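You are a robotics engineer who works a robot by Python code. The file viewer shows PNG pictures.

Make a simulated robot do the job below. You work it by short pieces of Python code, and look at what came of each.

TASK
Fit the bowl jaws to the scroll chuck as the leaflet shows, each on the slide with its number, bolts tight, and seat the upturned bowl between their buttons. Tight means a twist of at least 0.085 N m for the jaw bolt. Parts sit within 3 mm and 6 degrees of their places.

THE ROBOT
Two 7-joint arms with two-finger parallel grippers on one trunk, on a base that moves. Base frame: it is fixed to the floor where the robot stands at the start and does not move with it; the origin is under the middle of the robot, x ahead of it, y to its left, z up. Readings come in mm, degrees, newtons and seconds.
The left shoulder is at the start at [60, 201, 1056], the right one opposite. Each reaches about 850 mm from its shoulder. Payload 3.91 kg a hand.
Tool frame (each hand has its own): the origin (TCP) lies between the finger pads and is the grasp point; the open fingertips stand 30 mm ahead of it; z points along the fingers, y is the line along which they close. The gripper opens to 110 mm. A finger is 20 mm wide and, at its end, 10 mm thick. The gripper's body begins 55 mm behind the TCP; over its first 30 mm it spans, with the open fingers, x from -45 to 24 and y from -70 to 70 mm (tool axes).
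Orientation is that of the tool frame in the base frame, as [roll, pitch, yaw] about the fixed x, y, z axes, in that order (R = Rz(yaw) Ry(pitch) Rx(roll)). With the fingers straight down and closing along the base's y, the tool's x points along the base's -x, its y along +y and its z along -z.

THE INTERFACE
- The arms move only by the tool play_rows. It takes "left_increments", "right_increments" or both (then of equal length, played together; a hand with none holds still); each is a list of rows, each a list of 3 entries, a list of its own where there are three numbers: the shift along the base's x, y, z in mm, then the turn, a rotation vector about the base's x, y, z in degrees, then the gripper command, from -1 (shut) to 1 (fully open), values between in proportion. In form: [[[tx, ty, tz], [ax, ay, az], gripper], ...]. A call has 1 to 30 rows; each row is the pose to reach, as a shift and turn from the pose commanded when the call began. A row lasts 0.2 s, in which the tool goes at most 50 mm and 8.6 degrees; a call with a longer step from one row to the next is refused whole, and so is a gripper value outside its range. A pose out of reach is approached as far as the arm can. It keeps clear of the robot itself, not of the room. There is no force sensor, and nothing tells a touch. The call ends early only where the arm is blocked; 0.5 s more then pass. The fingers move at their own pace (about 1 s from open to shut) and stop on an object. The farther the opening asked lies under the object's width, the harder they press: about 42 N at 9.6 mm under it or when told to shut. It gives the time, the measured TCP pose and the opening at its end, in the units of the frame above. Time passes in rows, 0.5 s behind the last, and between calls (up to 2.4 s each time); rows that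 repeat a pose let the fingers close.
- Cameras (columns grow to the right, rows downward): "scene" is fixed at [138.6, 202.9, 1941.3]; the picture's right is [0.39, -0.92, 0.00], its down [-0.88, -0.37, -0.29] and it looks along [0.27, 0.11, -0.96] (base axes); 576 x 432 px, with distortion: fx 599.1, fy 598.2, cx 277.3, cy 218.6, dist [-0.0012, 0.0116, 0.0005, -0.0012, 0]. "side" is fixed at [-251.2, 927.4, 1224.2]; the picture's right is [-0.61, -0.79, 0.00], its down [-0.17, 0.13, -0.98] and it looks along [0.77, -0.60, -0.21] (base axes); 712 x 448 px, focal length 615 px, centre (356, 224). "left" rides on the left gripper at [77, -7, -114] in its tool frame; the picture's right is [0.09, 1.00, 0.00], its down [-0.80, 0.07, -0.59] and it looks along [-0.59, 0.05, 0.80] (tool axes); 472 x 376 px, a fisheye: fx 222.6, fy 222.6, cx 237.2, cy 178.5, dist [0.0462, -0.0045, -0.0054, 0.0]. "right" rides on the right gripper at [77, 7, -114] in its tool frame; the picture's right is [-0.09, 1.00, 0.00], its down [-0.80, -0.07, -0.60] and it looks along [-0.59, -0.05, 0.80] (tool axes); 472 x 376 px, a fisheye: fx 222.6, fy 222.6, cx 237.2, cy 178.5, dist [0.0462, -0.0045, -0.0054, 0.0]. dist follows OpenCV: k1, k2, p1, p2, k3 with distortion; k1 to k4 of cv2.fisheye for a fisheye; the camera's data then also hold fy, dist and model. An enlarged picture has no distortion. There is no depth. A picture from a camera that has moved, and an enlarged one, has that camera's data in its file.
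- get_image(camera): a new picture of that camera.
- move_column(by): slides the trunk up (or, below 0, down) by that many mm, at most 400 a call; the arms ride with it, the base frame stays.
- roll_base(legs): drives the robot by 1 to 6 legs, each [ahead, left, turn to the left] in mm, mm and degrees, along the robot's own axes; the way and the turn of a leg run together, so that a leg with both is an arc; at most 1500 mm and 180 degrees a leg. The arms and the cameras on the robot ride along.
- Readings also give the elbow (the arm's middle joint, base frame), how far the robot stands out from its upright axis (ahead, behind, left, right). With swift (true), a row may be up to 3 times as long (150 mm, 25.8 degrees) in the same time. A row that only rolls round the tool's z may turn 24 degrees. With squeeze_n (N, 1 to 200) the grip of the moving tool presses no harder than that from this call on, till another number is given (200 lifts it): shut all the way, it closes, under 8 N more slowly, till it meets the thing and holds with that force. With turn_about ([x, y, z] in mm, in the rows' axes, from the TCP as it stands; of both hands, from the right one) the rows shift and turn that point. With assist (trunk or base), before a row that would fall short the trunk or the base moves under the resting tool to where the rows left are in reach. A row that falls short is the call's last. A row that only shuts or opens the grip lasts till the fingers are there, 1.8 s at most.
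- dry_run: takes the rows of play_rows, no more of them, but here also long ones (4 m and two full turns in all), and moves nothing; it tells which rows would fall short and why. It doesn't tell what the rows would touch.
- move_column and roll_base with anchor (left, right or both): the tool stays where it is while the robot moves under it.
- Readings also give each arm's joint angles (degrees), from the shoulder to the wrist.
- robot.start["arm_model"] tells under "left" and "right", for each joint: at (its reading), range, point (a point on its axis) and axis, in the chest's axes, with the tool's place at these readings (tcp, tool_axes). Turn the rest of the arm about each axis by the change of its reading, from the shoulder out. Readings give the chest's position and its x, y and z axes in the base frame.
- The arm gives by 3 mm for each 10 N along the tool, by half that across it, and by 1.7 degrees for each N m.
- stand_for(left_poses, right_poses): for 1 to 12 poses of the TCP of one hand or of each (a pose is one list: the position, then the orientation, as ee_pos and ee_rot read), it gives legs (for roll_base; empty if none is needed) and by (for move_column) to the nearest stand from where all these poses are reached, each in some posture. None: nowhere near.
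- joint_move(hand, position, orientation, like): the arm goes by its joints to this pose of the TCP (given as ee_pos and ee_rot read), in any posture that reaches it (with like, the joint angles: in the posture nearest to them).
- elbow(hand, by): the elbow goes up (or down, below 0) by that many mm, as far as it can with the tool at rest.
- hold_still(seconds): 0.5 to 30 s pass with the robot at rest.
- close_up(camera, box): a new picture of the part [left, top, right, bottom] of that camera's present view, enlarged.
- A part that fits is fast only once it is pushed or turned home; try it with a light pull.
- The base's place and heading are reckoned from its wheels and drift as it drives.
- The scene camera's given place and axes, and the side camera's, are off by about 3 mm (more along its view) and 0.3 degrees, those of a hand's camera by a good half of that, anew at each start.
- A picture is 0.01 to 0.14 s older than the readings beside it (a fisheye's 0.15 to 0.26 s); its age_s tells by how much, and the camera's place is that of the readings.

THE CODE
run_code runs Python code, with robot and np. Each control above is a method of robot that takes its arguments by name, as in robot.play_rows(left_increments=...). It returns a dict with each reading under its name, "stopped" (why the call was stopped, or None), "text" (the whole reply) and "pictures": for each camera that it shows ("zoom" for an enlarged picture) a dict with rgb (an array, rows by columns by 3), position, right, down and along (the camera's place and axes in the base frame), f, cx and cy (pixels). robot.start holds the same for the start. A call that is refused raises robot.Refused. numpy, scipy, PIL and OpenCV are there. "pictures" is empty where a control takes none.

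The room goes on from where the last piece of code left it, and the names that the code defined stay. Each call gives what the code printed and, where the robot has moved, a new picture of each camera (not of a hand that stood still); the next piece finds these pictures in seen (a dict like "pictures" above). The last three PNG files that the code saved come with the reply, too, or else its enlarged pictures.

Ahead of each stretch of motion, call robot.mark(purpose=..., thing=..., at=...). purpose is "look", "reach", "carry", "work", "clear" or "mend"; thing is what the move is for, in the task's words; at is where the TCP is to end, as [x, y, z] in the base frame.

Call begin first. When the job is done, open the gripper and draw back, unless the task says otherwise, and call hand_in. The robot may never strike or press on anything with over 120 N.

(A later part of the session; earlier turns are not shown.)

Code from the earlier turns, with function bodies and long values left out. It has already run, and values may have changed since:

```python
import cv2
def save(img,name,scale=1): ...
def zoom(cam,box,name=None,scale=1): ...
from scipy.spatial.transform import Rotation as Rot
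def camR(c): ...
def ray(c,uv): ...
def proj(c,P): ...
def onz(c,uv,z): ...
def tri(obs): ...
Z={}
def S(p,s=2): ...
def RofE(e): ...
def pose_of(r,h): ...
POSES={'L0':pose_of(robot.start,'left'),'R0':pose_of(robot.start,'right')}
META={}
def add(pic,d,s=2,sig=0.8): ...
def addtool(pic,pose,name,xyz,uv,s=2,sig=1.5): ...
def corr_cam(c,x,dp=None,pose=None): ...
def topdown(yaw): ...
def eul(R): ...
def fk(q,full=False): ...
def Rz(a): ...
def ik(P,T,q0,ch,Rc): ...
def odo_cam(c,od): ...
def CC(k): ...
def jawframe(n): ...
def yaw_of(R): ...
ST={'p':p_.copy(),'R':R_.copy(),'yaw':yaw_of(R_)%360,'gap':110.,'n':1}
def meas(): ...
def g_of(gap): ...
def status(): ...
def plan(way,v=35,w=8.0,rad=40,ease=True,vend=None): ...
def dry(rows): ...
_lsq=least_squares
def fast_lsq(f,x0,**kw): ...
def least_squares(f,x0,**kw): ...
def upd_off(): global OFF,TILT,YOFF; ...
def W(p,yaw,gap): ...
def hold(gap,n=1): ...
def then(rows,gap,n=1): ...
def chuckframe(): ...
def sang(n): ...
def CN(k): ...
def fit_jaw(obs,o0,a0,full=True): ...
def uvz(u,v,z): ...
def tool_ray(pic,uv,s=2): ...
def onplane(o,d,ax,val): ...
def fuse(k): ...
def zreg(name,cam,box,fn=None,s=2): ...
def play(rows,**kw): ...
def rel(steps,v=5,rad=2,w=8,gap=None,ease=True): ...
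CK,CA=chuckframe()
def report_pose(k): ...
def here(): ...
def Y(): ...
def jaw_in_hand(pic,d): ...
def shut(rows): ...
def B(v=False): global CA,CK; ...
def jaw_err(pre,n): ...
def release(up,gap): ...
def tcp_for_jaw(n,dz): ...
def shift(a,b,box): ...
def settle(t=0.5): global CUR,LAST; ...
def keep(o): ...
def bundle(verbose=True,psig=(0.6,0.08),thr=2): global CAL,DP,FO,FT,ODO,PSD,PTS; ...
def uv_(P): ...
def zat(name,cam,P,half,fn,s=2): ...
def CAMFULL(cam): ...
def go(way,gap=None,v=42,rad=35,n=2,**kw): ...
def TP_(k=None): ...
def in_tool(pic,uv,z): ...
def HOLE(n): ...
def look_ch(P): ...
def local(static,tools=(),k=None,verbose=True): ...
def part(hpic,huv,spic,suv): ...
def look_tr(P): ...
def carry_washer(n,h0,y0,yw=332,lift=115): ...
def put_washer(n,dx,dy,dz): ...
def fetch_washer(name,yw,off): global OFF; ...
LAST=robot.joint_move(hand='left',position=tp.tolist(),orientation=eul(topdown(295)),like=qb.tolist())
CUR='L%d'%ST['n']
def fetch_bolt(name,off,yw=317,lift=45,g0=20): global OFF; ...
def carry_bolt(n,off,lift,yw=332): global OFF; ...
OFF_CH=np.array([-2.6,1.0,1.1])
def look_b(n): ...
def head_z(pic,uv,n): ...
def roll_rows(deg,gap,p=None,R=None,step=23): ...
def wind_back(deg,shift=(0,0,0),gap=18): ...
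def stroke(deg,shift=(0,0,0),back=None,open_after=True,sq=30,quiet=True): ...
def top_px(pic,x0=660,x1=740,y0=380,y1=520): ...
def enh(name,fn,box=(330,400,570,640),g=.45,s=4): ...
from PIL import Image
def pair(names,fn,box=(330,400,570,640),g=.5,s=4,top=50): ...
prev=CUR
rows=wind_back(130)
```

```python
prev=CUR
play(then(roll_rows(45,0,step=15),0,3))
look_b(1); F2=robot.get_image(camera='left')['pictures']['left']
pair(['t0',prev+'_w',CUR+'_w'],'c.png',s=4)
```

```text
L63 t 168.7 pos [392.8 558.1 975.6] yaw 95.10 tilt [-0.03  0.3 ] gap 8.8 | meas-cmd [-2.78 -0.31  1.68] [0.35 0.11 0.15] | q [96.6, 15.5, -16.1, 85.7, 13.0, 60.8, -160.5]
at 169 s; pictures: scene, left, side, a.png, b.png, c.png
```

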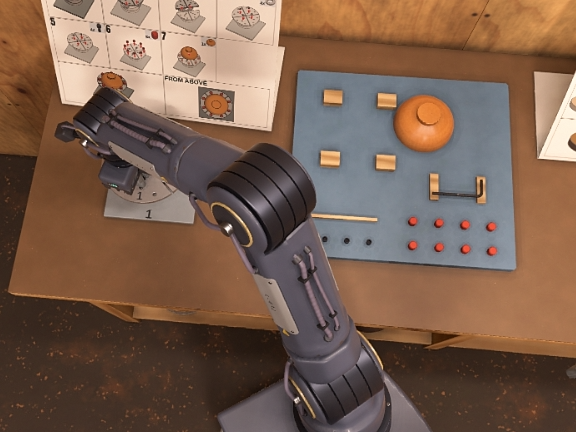

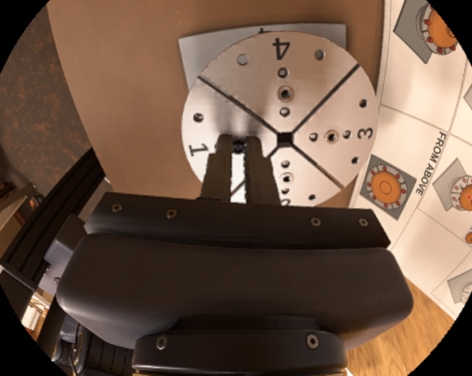

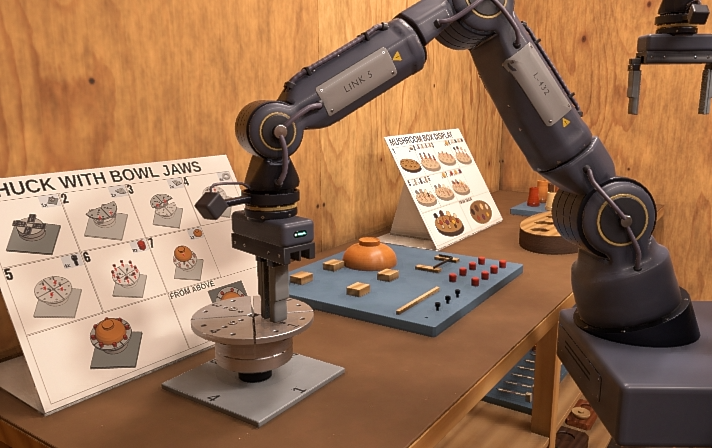

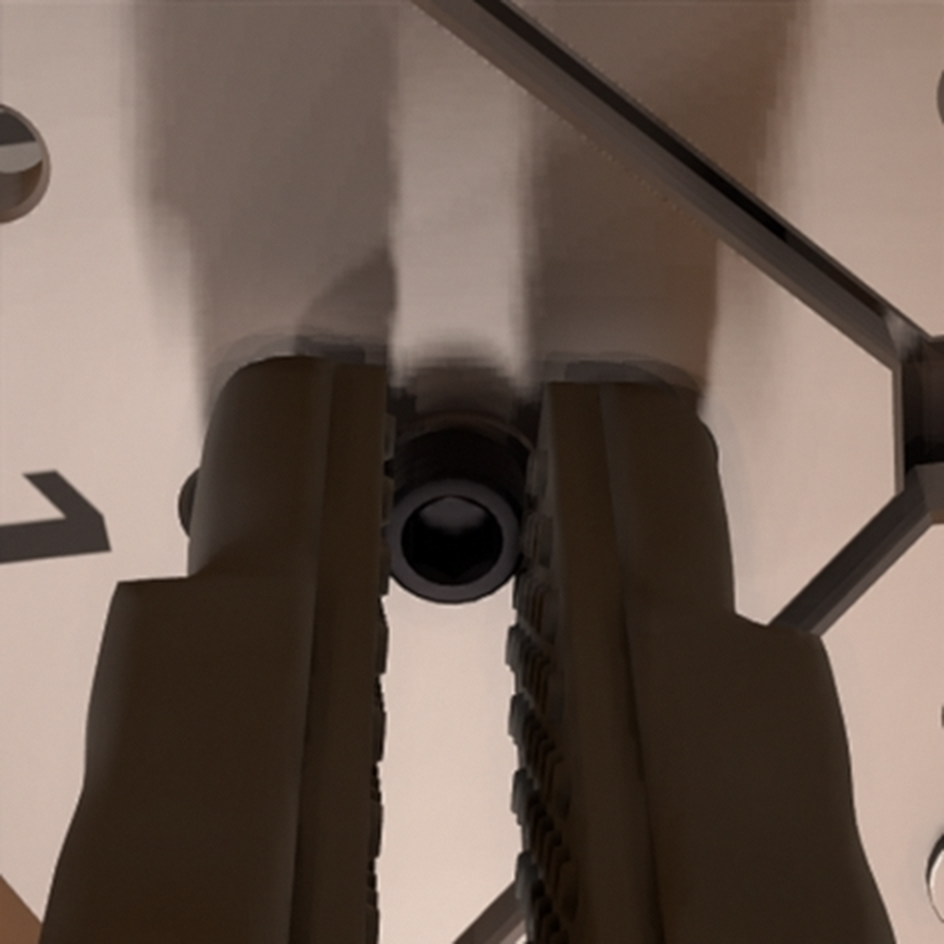

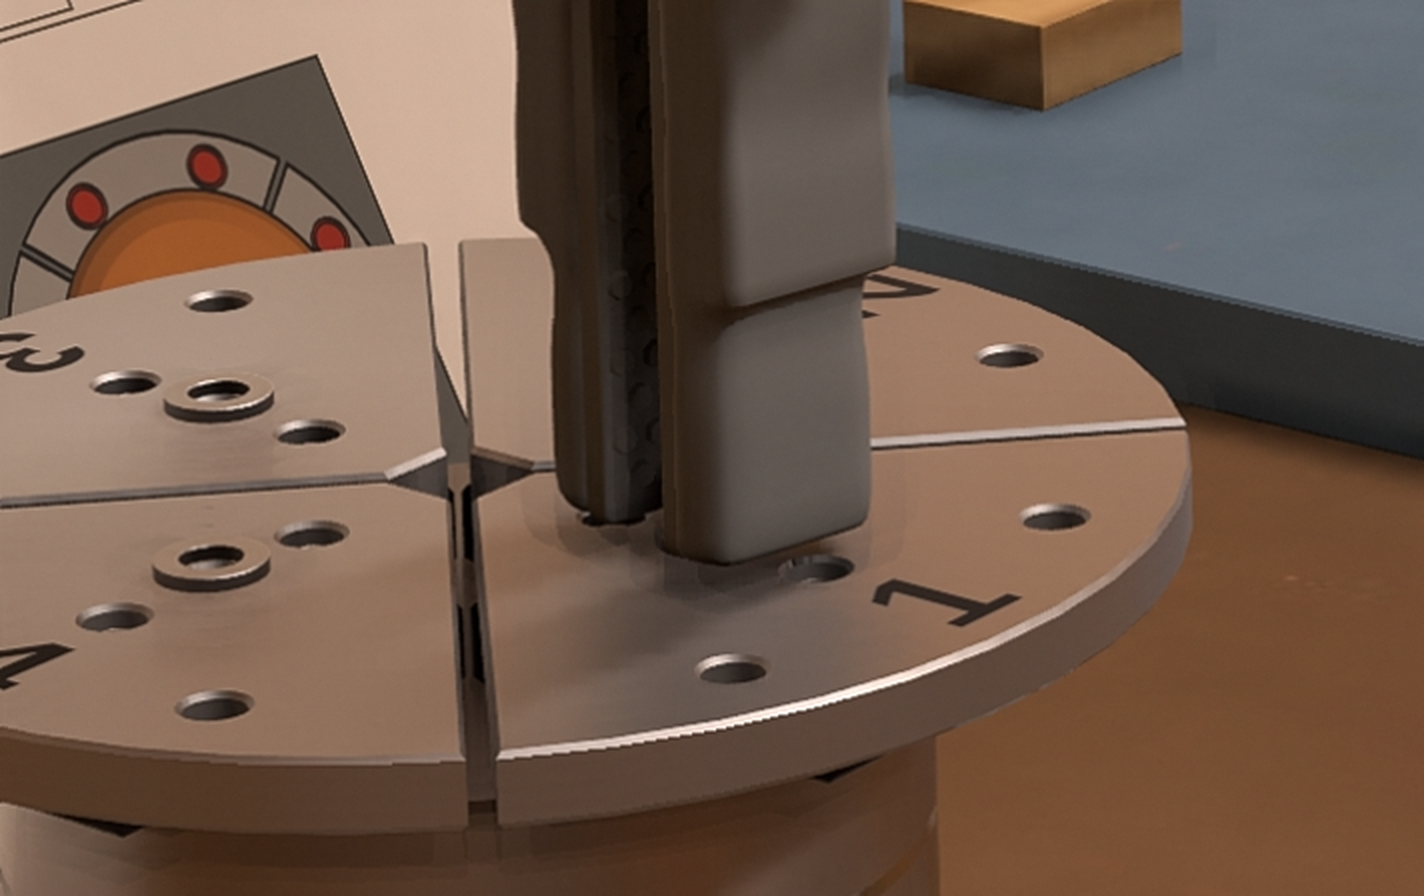

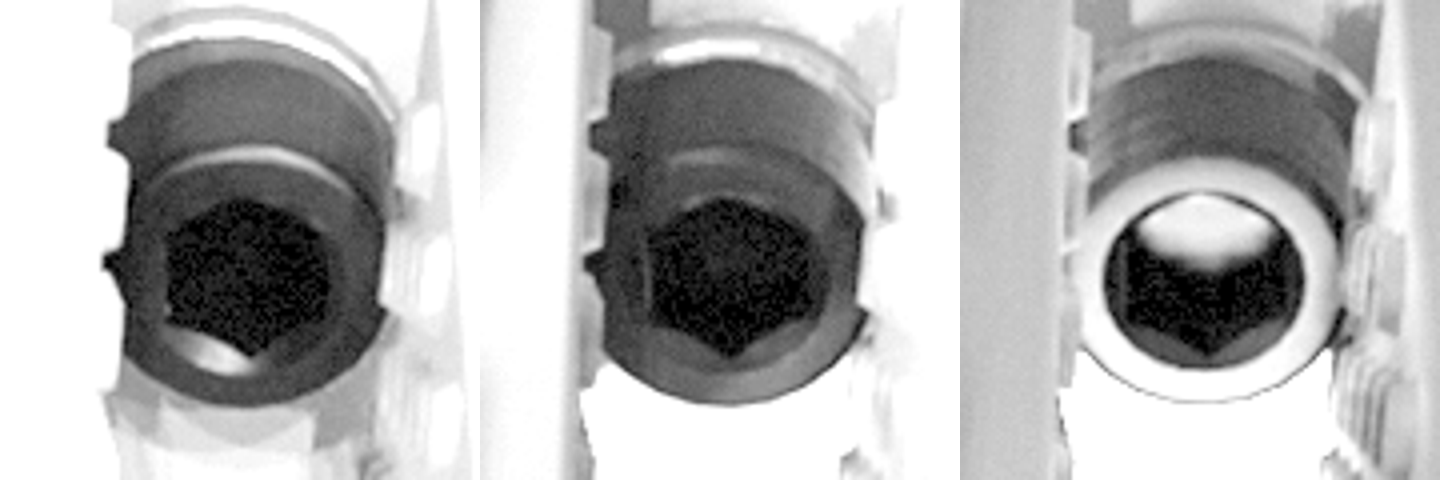

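```python
prev=CUR
play(hold(18,1),quiet=True)
rows=wind_back(237)
play(then(then(rows,18,1),0,2),squeeze_n=30)
zreg('t0','left',[200,105,280,185]); zat('t0s','side',HOLE(1)+[0,0,10],59,'a.png')
play(then(roll_rows(160,0),0,3))
zreg(CUR+'_w','left',[200,105,280,185]);zat('sd_'+CUR,'side',HOLE(1)+[0,0,10],59,'b.png'); F3=robot.get_image(camera='left')['pictures']['left']
pair([prev+'_w','t0',CUR+'_w'],'c.png',s=4)
```

```text
L65 t 173.4 pos [393.9 559.6 975.3] yaw 332.30 tilt [ 0.18 -0.09] gap 8.7 | meas-cmd [-1.68  1.19  1.38] [-0.04 -0.09  0.35] | q [68.8, 22.5, -55.8, 85.4, 31.4, 65.9, 63.9]
L66 t 175.7 pos [394.1 560.1 975.2] yaw 172.10 tilt [-0.17 -0.48] gap 8.7 | meas-cmd [-1.48  1.69  1.28] [-0.43  0.25  0.15] | q [88.4, 17.0, -27.1, 84.8, 17.5, 62.6, -86.5]
at 176 s; pictures: scene, left, side, a.png, b.png, c.png
```

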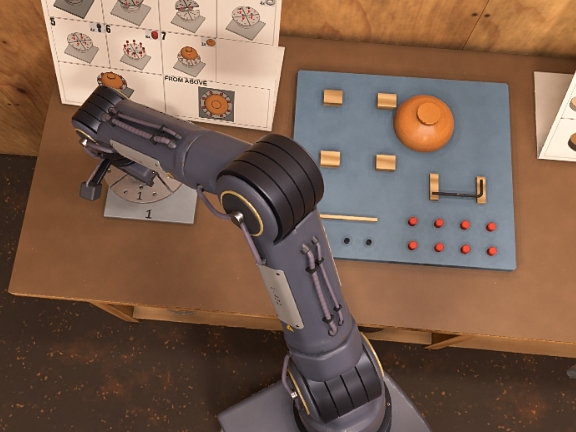

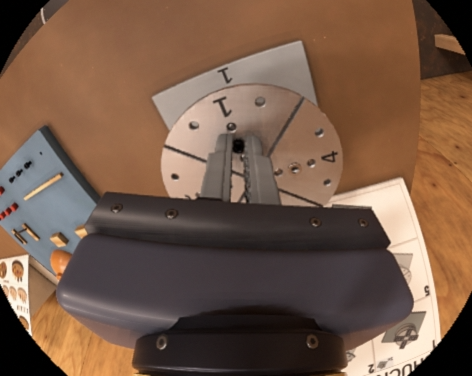

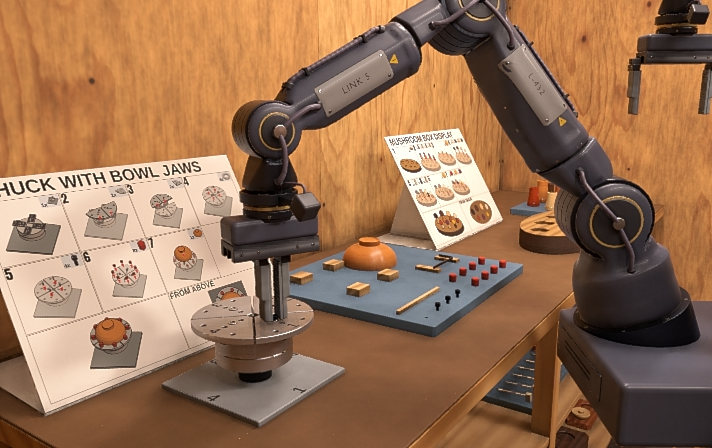

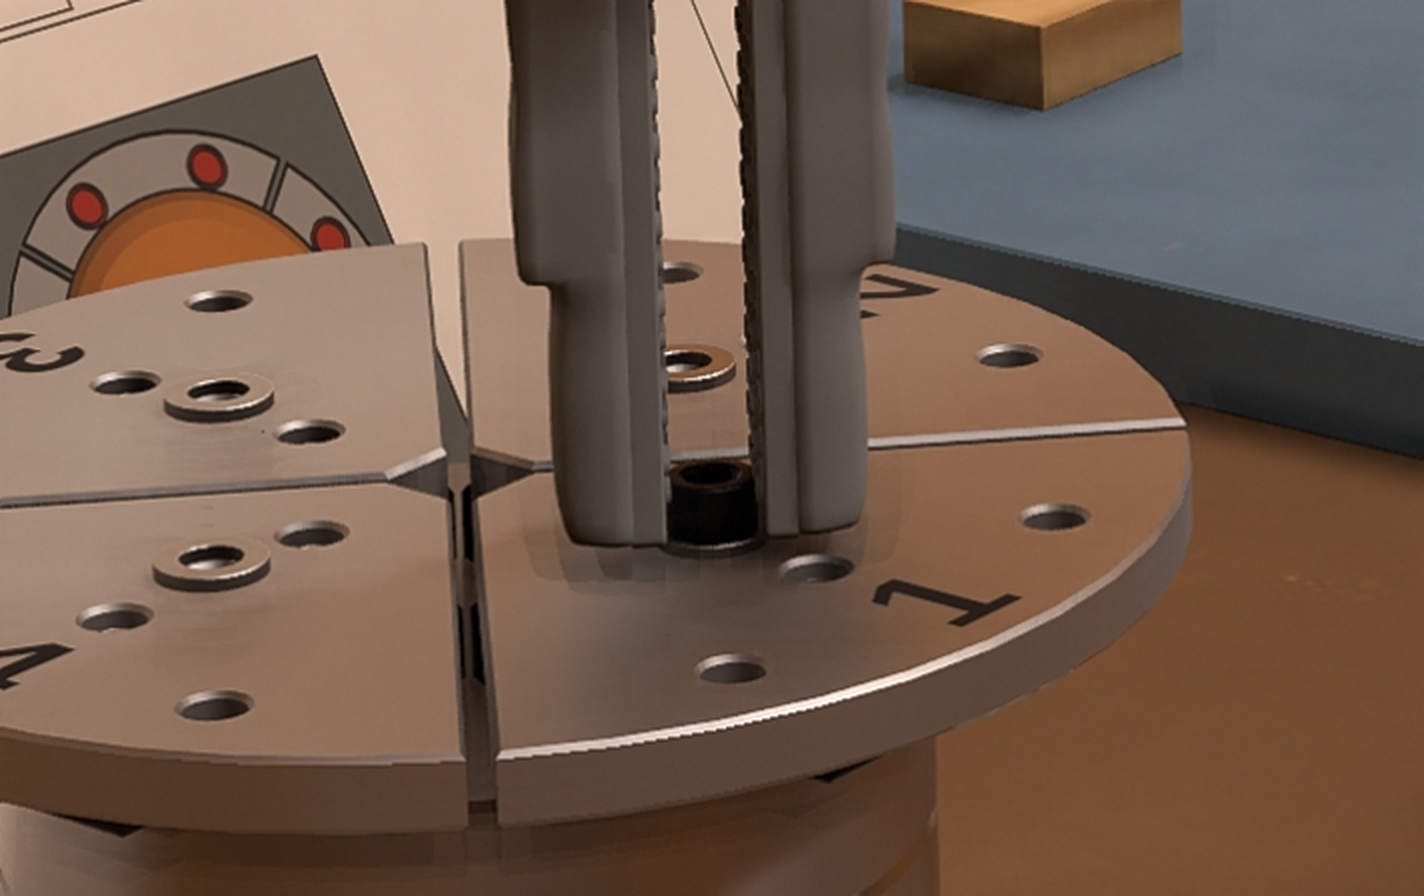

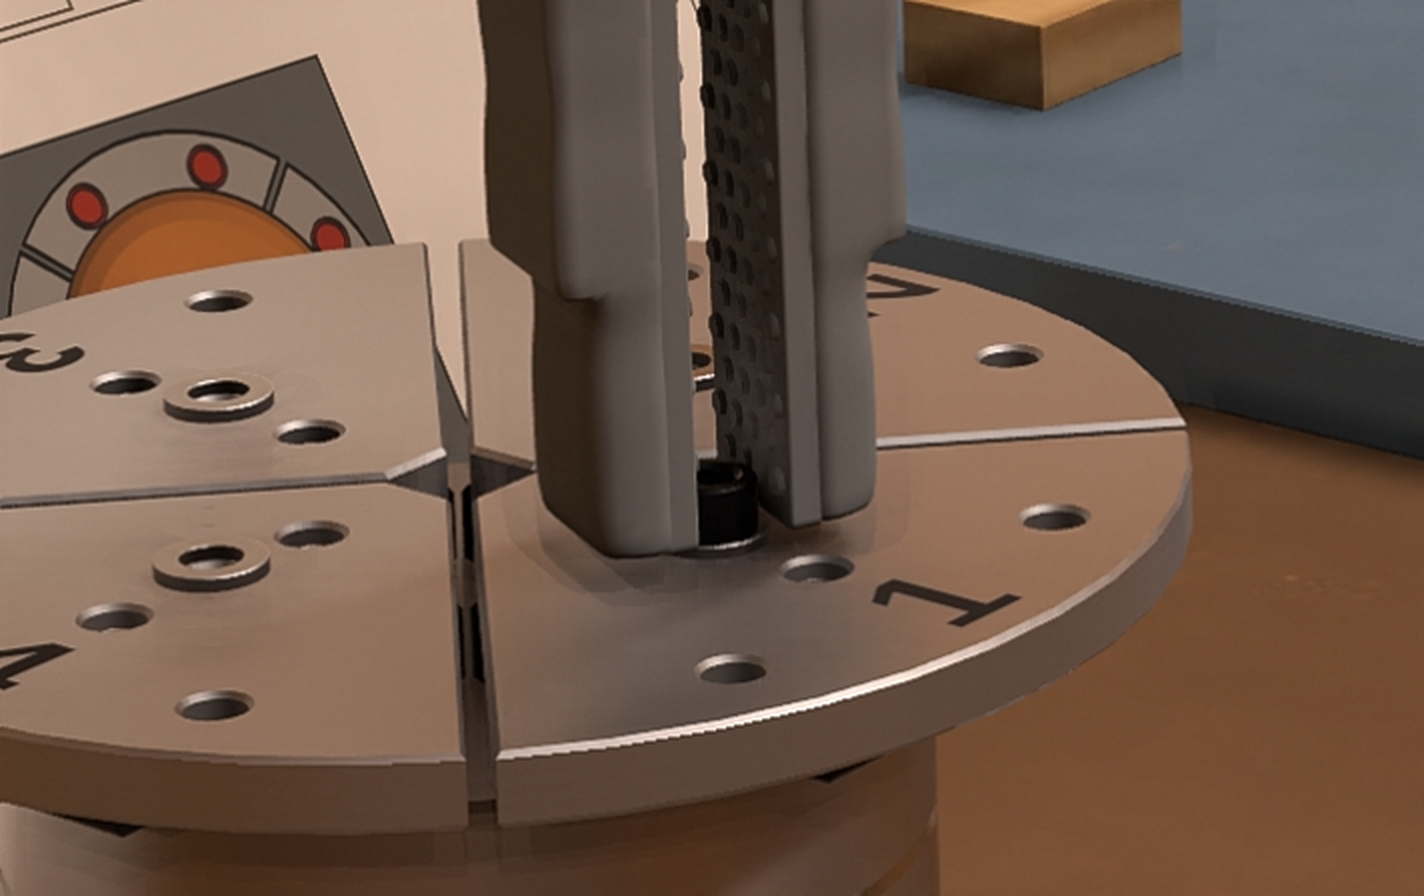

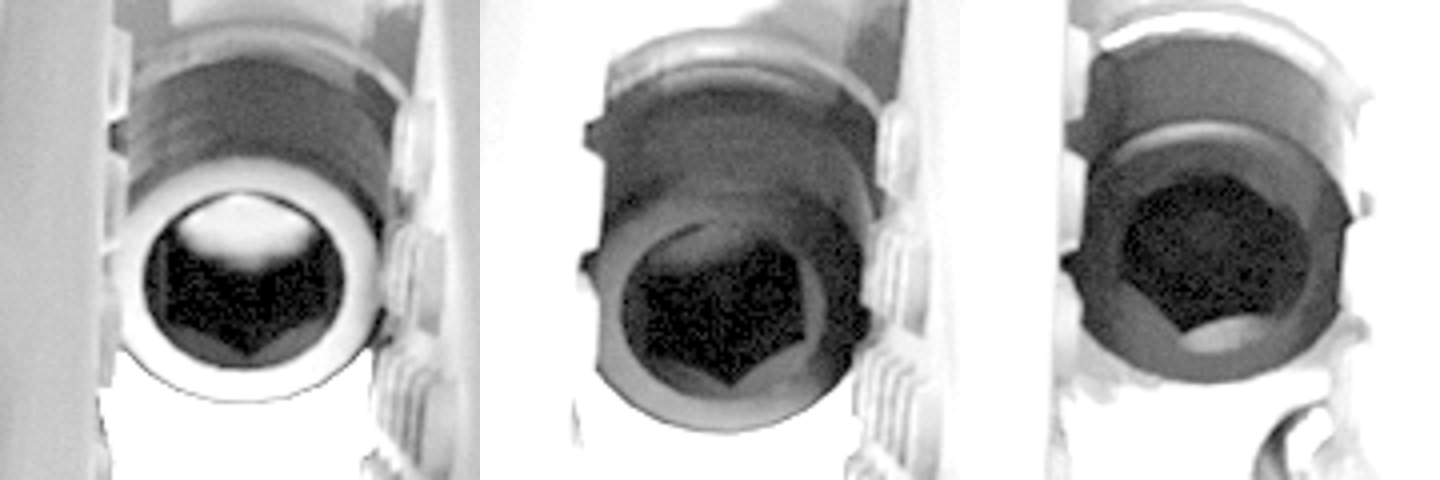

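```python
def tiles(boxes): return [zoom('left',b) for b in boxes]
TB=[[0,140,80,220],[140,70,220,150],[270,90,350,170],[345,175,425,255],[280,150,360,230],[150,130,230,210],[390,20,470,100]]
A_=tiles(TB)
robot.mark(purpose="clear",thing="jaw bolt",at=(ST['p']+OFF_CH).tolist())
play(hold(20,4))
B_=tiles(TB)
zreg(CUR+'_w','left',[200,105,280,185],'a.png')
for a,b,bx in zip(A_,B_,TB):
    print(bx,np.round(shift(a['rgb'],b['rgb'],(0,0,a['rgb'].shape[1],a['rgb'].shape[0]))[0],2),b['age_s'])
Image.fromarray(np.vstack([np.hstack([cv2.resize(t['rgb'],(236,236)) for t in T]) for T in (A_,B_)]).astype(np.uint8)).save('b.png')
def top_y(name,x0,x1):
    im=np.asarray(Z[name]['rgb'],np.float32).mean(2)[215:240,x0//2:x1//2].mean(1);return im.round(0)
for n in ['sd_L58','sd_L60','sd_L62','t0s','sd_L66']: print(n,top_y(n,700,714)[5:20])
```

```text
L67 t 177.1 pos [394.1 558.5 974.4] yaw 172.20 tilt [ 0.37 -0.25] gap 19.9 | meas-cmd [-1.48  0.09  0.48] [-0.2  -0.28  0.25] | q [88.5, 16.8, -27.1, 85.1, 17.9, 62.2, -86.8]
[0, 140, 80, 220] [-0.34 -0.55] 0.206
[140, 70, 220, 150] [-1.09  0.09] 0.206
[270, 90, 350, 170] [-2.02 -0.39] 0.206
[345, 175, 425, 255] [0.08 0.14] 0.206
[280, 150, 360, 230] [-1.88 -0.9 ] 0.206
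[150, 130, 230, 210] [-1.37 -0.54] 0.206
[390, 20, 470, 100] [-0.49 -1.13] 0.206
sd_L58 [113. 117. 116.  77.  35.  17.  11.  14.  11.   3.   0.   0.   0.   1.   0.]
sd_L60 [112. 113. 111. 107. 118. 148. 161. 126.  61.  17.   8.   8.  10.   8.   3.]
sd_L62 [113. 114. 111. 107. 114. 133. 143. 143. 124.  66.  20.   7.   1.   1.   1.]
t0s [107. 108. 106. 103. 108. 121. 128. 128. 110.  66.  33.  19.   6.   5.   3.]
sd_L66 [111. 111. 109. 107. 111. 124. 132. 133. 114.  61.  20.  14.  13.  12.   7.]
at 177 s; pictures: scene, left, side, a.png, b.png
```

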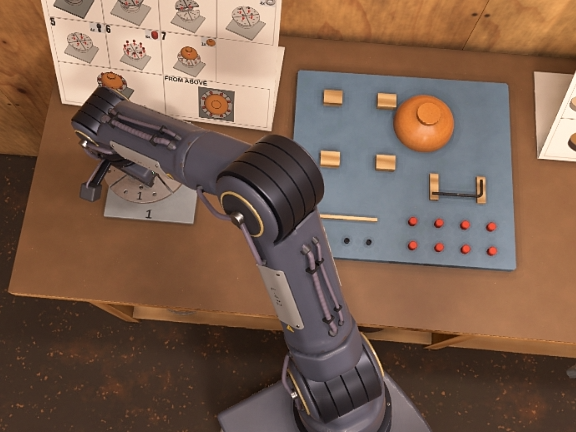

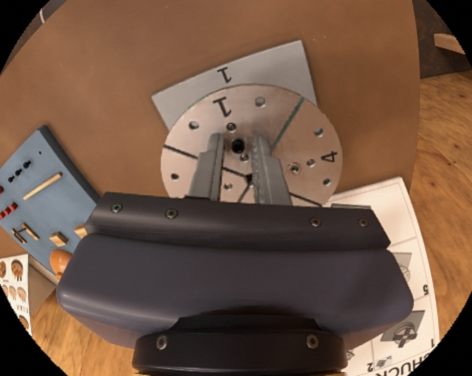

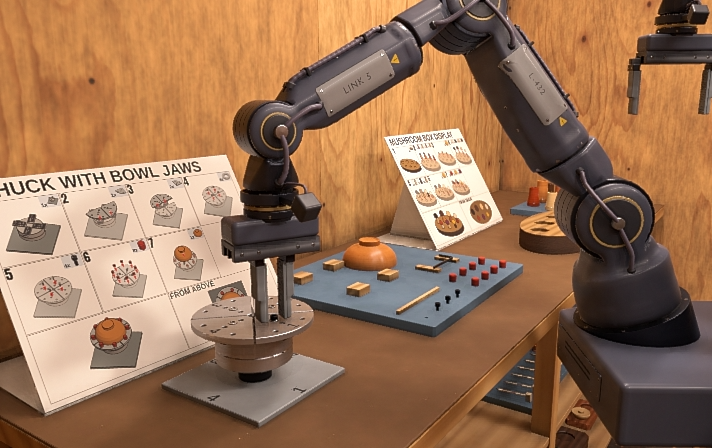

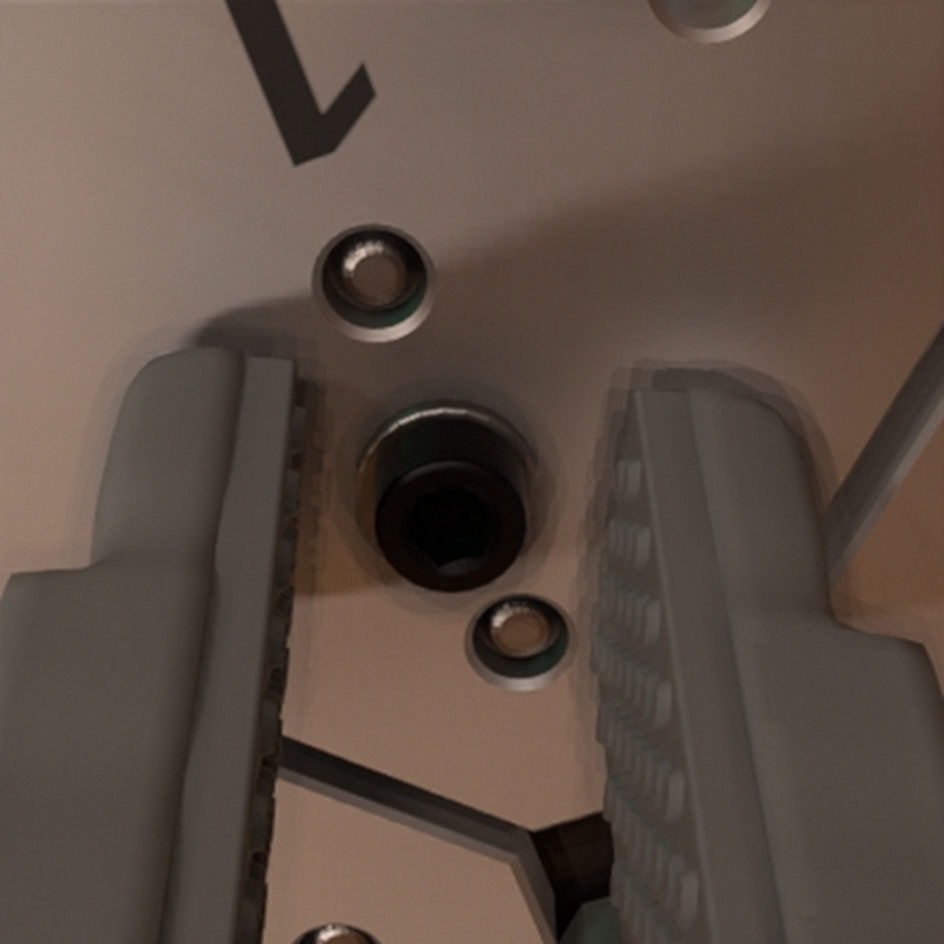

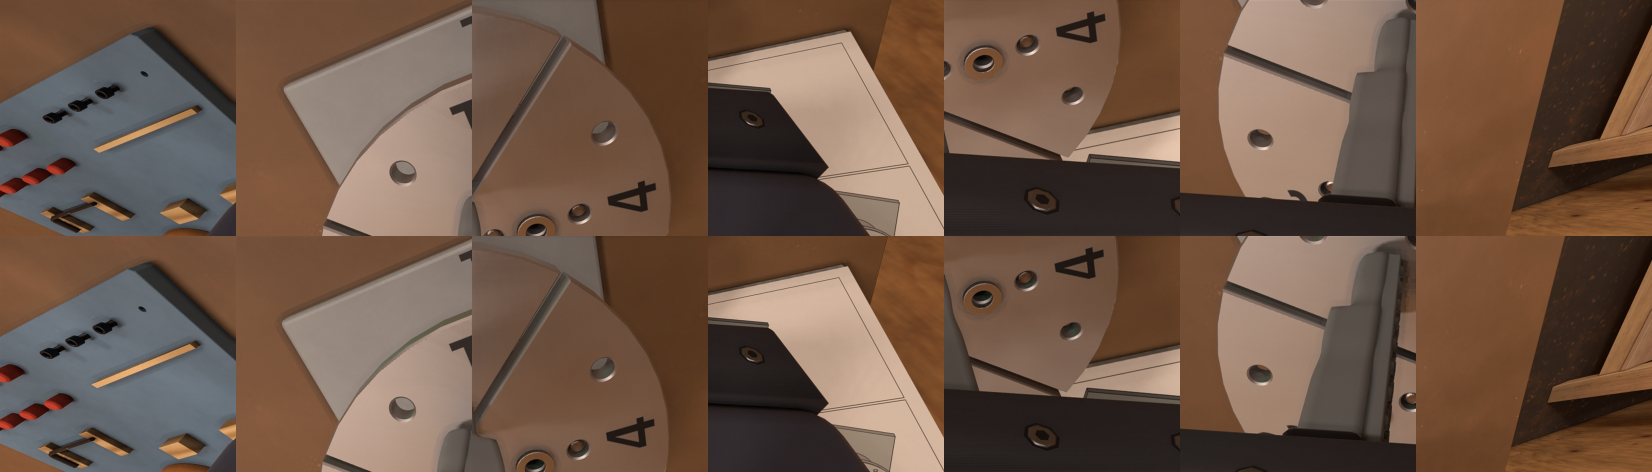

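```python
def spring(A_,B_,verbose=True):
    obs=[]
    for a,b in zip(A_,B_):
        ga=cv2.cvtColor(np.asarray(a['rgb'],np.uint8),cv2.COLOR_RGB2GRAY);gb=cv2.cvtColor(np.asarray(b['rgb'],np.uint8),cv2.COLOR_RGB2GRAY)
        ga=cv2.GaussianBlur(ga,(0,0),1);gb=cv2.GaussianBlur(gb,(0,0),1)
        p0=cv2.goodFeaturesToTrack(ga,25,.05,20,blockSize=9)
        if p0 is None: continue
        p1,st,err=cv2.calcOpticalFlowPyrLK(ga,gb,p0,None,winSize=(31,31),maxLevel=2)
        d=(p1-p0)[:,0];k=(st[:,0]==1)&(np.linalg.norm(d,axis=1)>.25)&(err[:,0]<6)
        if verbose: print(k.sum(),np.round(np.median(d[k],0),2) if k.any() else None)
        for u,v in zip(p0[k,0],p1[k,0]):
            o,r0=ray(a,u);_,r1=ray(a,v)
            P=onz(a,u,941.4)
            if np.linalg.norm((P-CK)[:2])>80:
                P=onz(a,u,860) if r0[2]<-.15 else o+r0*1000
            obs.append((o,P,r1,a['f']))
    def f(x):
        Rm=Rot.from_rotvec(np.radians(x[3:])).as_matrix();out=[]
        for o,P,r1,ff in obs:
            q=Rm.T@(P-o-x[:3]);q/=np.linalg.norm(q);out+=list((q-r1)*ff)
        return np.array(out)
    from scipy.optimize import least_squares
    s=least_squares(f,np.zeros(6),loss='cauchy',f_scale=.3)
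    print('camera moved',s.x[:3].round(2),'turned',s.x[3:].round(3),'med res',np.median(np.abs(s.fun)).round(2),'-> twist N m',round(-s.x[5]/1.7,3))
spring(A_,B_)
```

```text
2 [-5.2  -1.51]
10 [-1.24 -0.19]
18 [-2.44 -0.24]
4 [-5.11 -3.63]
8 [-1.76 -0.01]
9 [-1.48 -1.46]
20 [-0.61 -1.76]
camera moved [-1.02 -0.52 -0.3 ] turned [ 0.2  -0.37  0.12] med res 0.15 -> twist N m -0.074
at 177 s; pictures: none, as the robot has not moved
```

```python
OFF=OFF_CH.copy();h0=here();y0=Y();OFF=np.array([-1.2,.1,.6])
G=PTS['b2']+[0,0,25.4]
way=[(h0+[0,0,45],y0,20),(G+[-5,60,115],317,20),(G+[0,0,45],317,20),(G,317,20)]
rows=plan([W(*w) for w in way],v=42,rad=35)
print(len(rows));dry(rows)
print(np.array([np.r_[r[0],yaw_of(r[1])] for r in rows]).round(0))
```

```text
24
24 every row is in reach
[[ 395.  559.  991.  172.]
 [ 395.  551. 1013.  176.]
 [ 397.  536. 1019. -176.]
 [ 399.  521. 1020. -168.]
 [ 401.  506. 1020. -160.]
 [ 403.  491. 1020. -152.]
 [ 405.  476. 1020. -144.]
 [ 407.  461. 1020. -136.]
 [ 408.  446. 1020. -128.]
 [ 410.  431. 1020. -120.]
 [ 412.  415. 1020. -112.]
 [ 414.  400. 1020. -104.]
 [ 416.  385. 1020.  -96.]
 [ 418.  370. 1020.  -88.]
 [ 420.  355. 1020.  -80.]
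 [ 422.  340. 1020.  -72.]
 [ 423.  325. 1020.  -64.]
 [ 425.  310. 1019.  -56.]
 [ 428.  290. 1014.  -48.]
 [ 430.  261.  992.  -43.]
 [ 433.  235.  959.  -43.]
 [ 433.  225.  929.  -43.]
 [ 434.  225.  911.  -43.]
 [ 434.  225.  905.  -43.]]
at 177 s; pictures: scene, side
```

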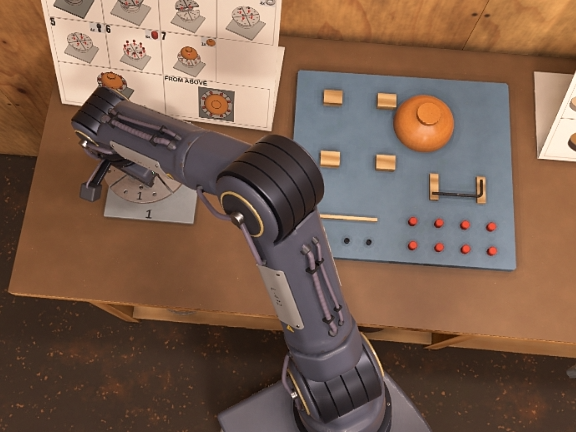

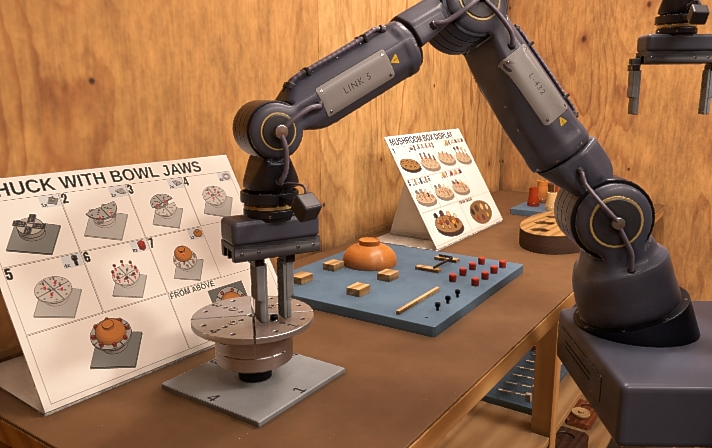

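```python
fetch_bolt('b2',[-1.2,.1,.6])
```

```text
L68 t 183.2 pos [431.4 225.  904.8] yaw 317.00 tilt [-0.36  0.06] gap 19.9 | meas-cmd [-2.1   0.34 -0.21] [0.06 0.36 0.05] | q [78.7, -2.5, 20.6, 135.2, -18.9, 31.5, 134.3]
at 183 s; pictures: scene, left, side, a.png, b.png
```

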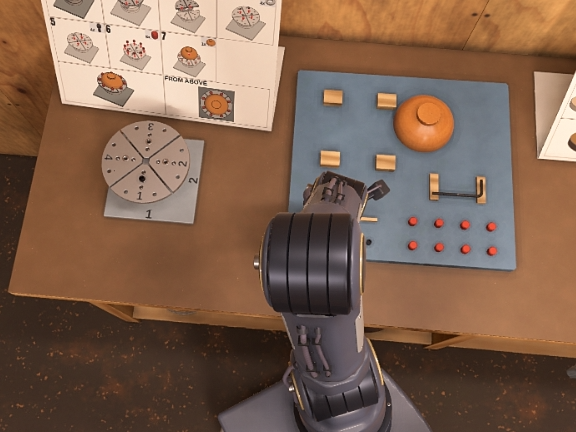

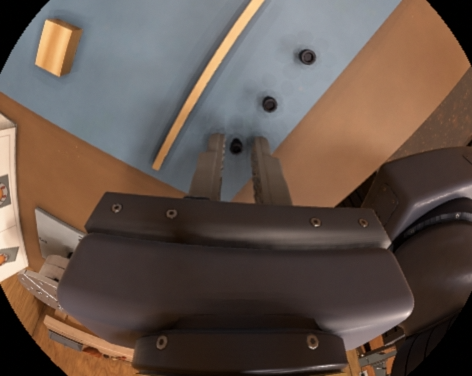

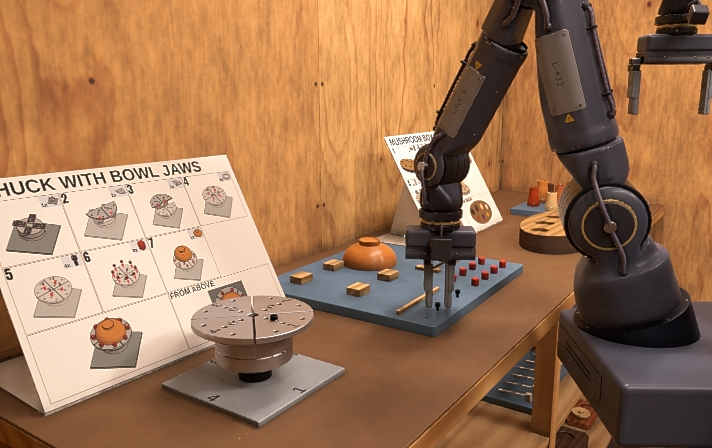

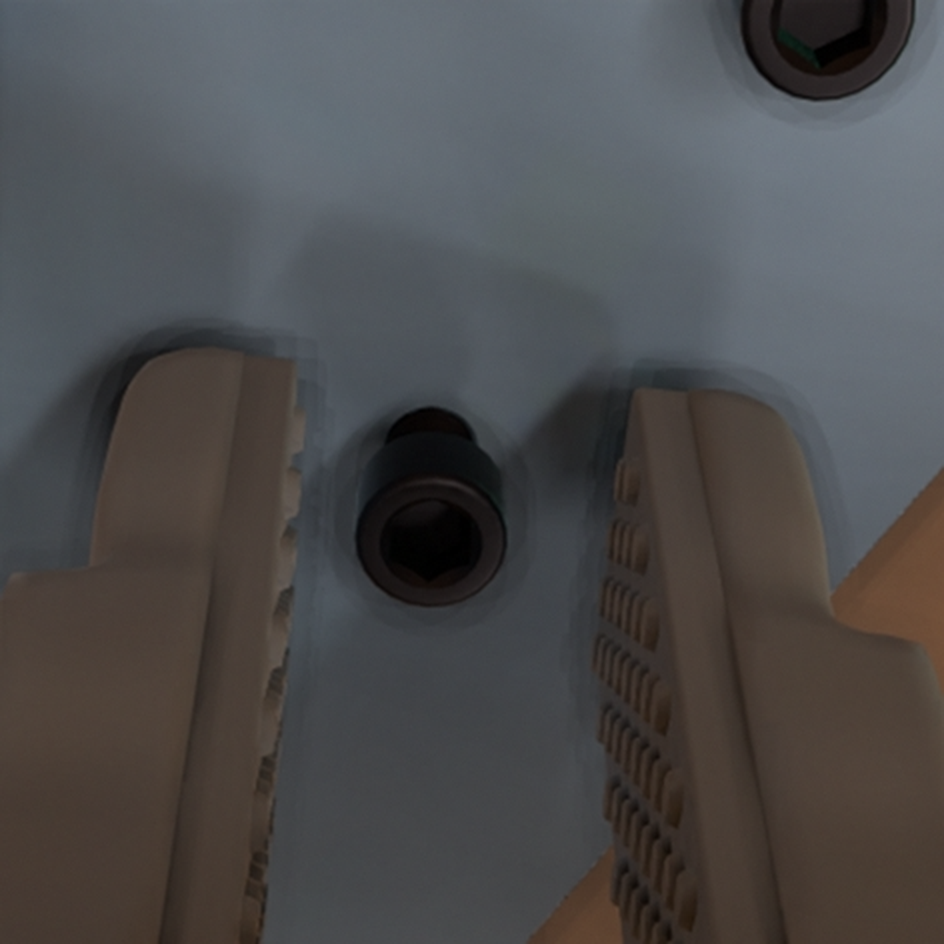

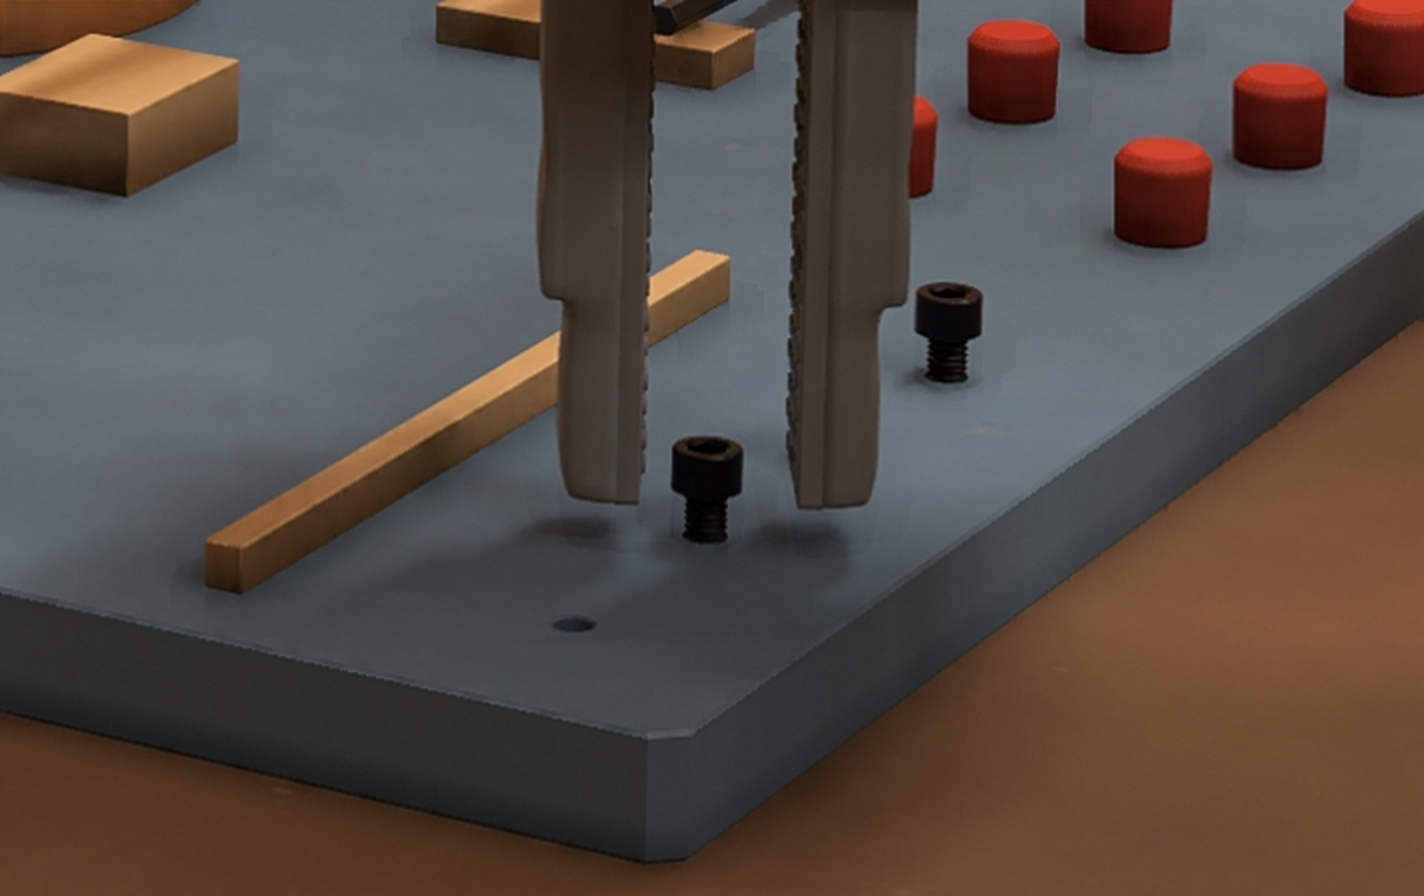

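```python
b=in_tool(CUR+'_w',(431,540),25.4);print(b, ST['R']@b)
def side_tool(spic,uv,corners,gap):
    "height and side offset of a point relative to the near fingertip corners seen by the side camera"
    c=CC(spic);p,R=POSES[META[spic][1] or CUR] if False else POSES[CUR]
    def f(d):
        return np.concatenate([proj(c,p+d+ST['R']@np.array(l,float))-S(u) for l,u in corners]+[d/3])
    d=_lsq(f,np.zeros(3)).x;return p+d
p=side_tool('sd_'+CUR,None,[((-9.72,-10.9,29.97),(638,503)),((-9.72,10.9,29.97),(800,506))],20);print(p,p-ST['p'])
o,d=ray(CC('sd_'+CUR),S((708,447)));t=((PTS['b2']-o)[:2]@d[:2])/(d[:2]@d[:2]);print(o+t*d,PTS['b2'],ST['R'].T@(o+t*d-p))
```

```text
[ 0.31 -1.47 25.4 ] [  1.23   0.86 -25.4 ]
[430.66 224.63 905.72] [-2.84 -0.03  0.71]
[432.21 224.67 880.14] [432.3  224.76 880.21] [ 1.1  -1.09 25.57]
at 183 s; pictures: none, as the robot has not moved
```

```python
rows=rel([((1.3,.7,0),0)],ease=False)
play(then(rows,0,1),squeeze_n=12)
zreg('g','left',[200,105,280,185],'d.png')
print(LAST['left_finger_gap'])
if 7.5<LAST['left_finger_gap']<11:
    BH=np.array([0,0,25.4])
    carry_bolt(2,[-2.5,0,.7],115)
```

```text
L69 t 184.7 pos [433.1 225.9 906.5] yaw 317.10 tilt [-0.07  0.07] gap 8.7 | meas-cmd [-1.7   0.54  1.49] [0.07 0.07 0.15] | q [78.7, -2.5, 20.3, 134.9, -18.4, 31.6, 133.7]
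8.7
L70 t 188.8 pos [439.  533.6 992.4] yaw 332.10 tilt [-0.05 -0.09] gap 8.7 | meas-cmd [-2.18 -1.28  0.08] [-0.09  0.05  0.15] | q [92.2, 13.3, -12.3, 84.3, 8.4, 63.4, 86.2]
at 189 s; pictures: scene, left, side, a.png, b.png, c.png
```

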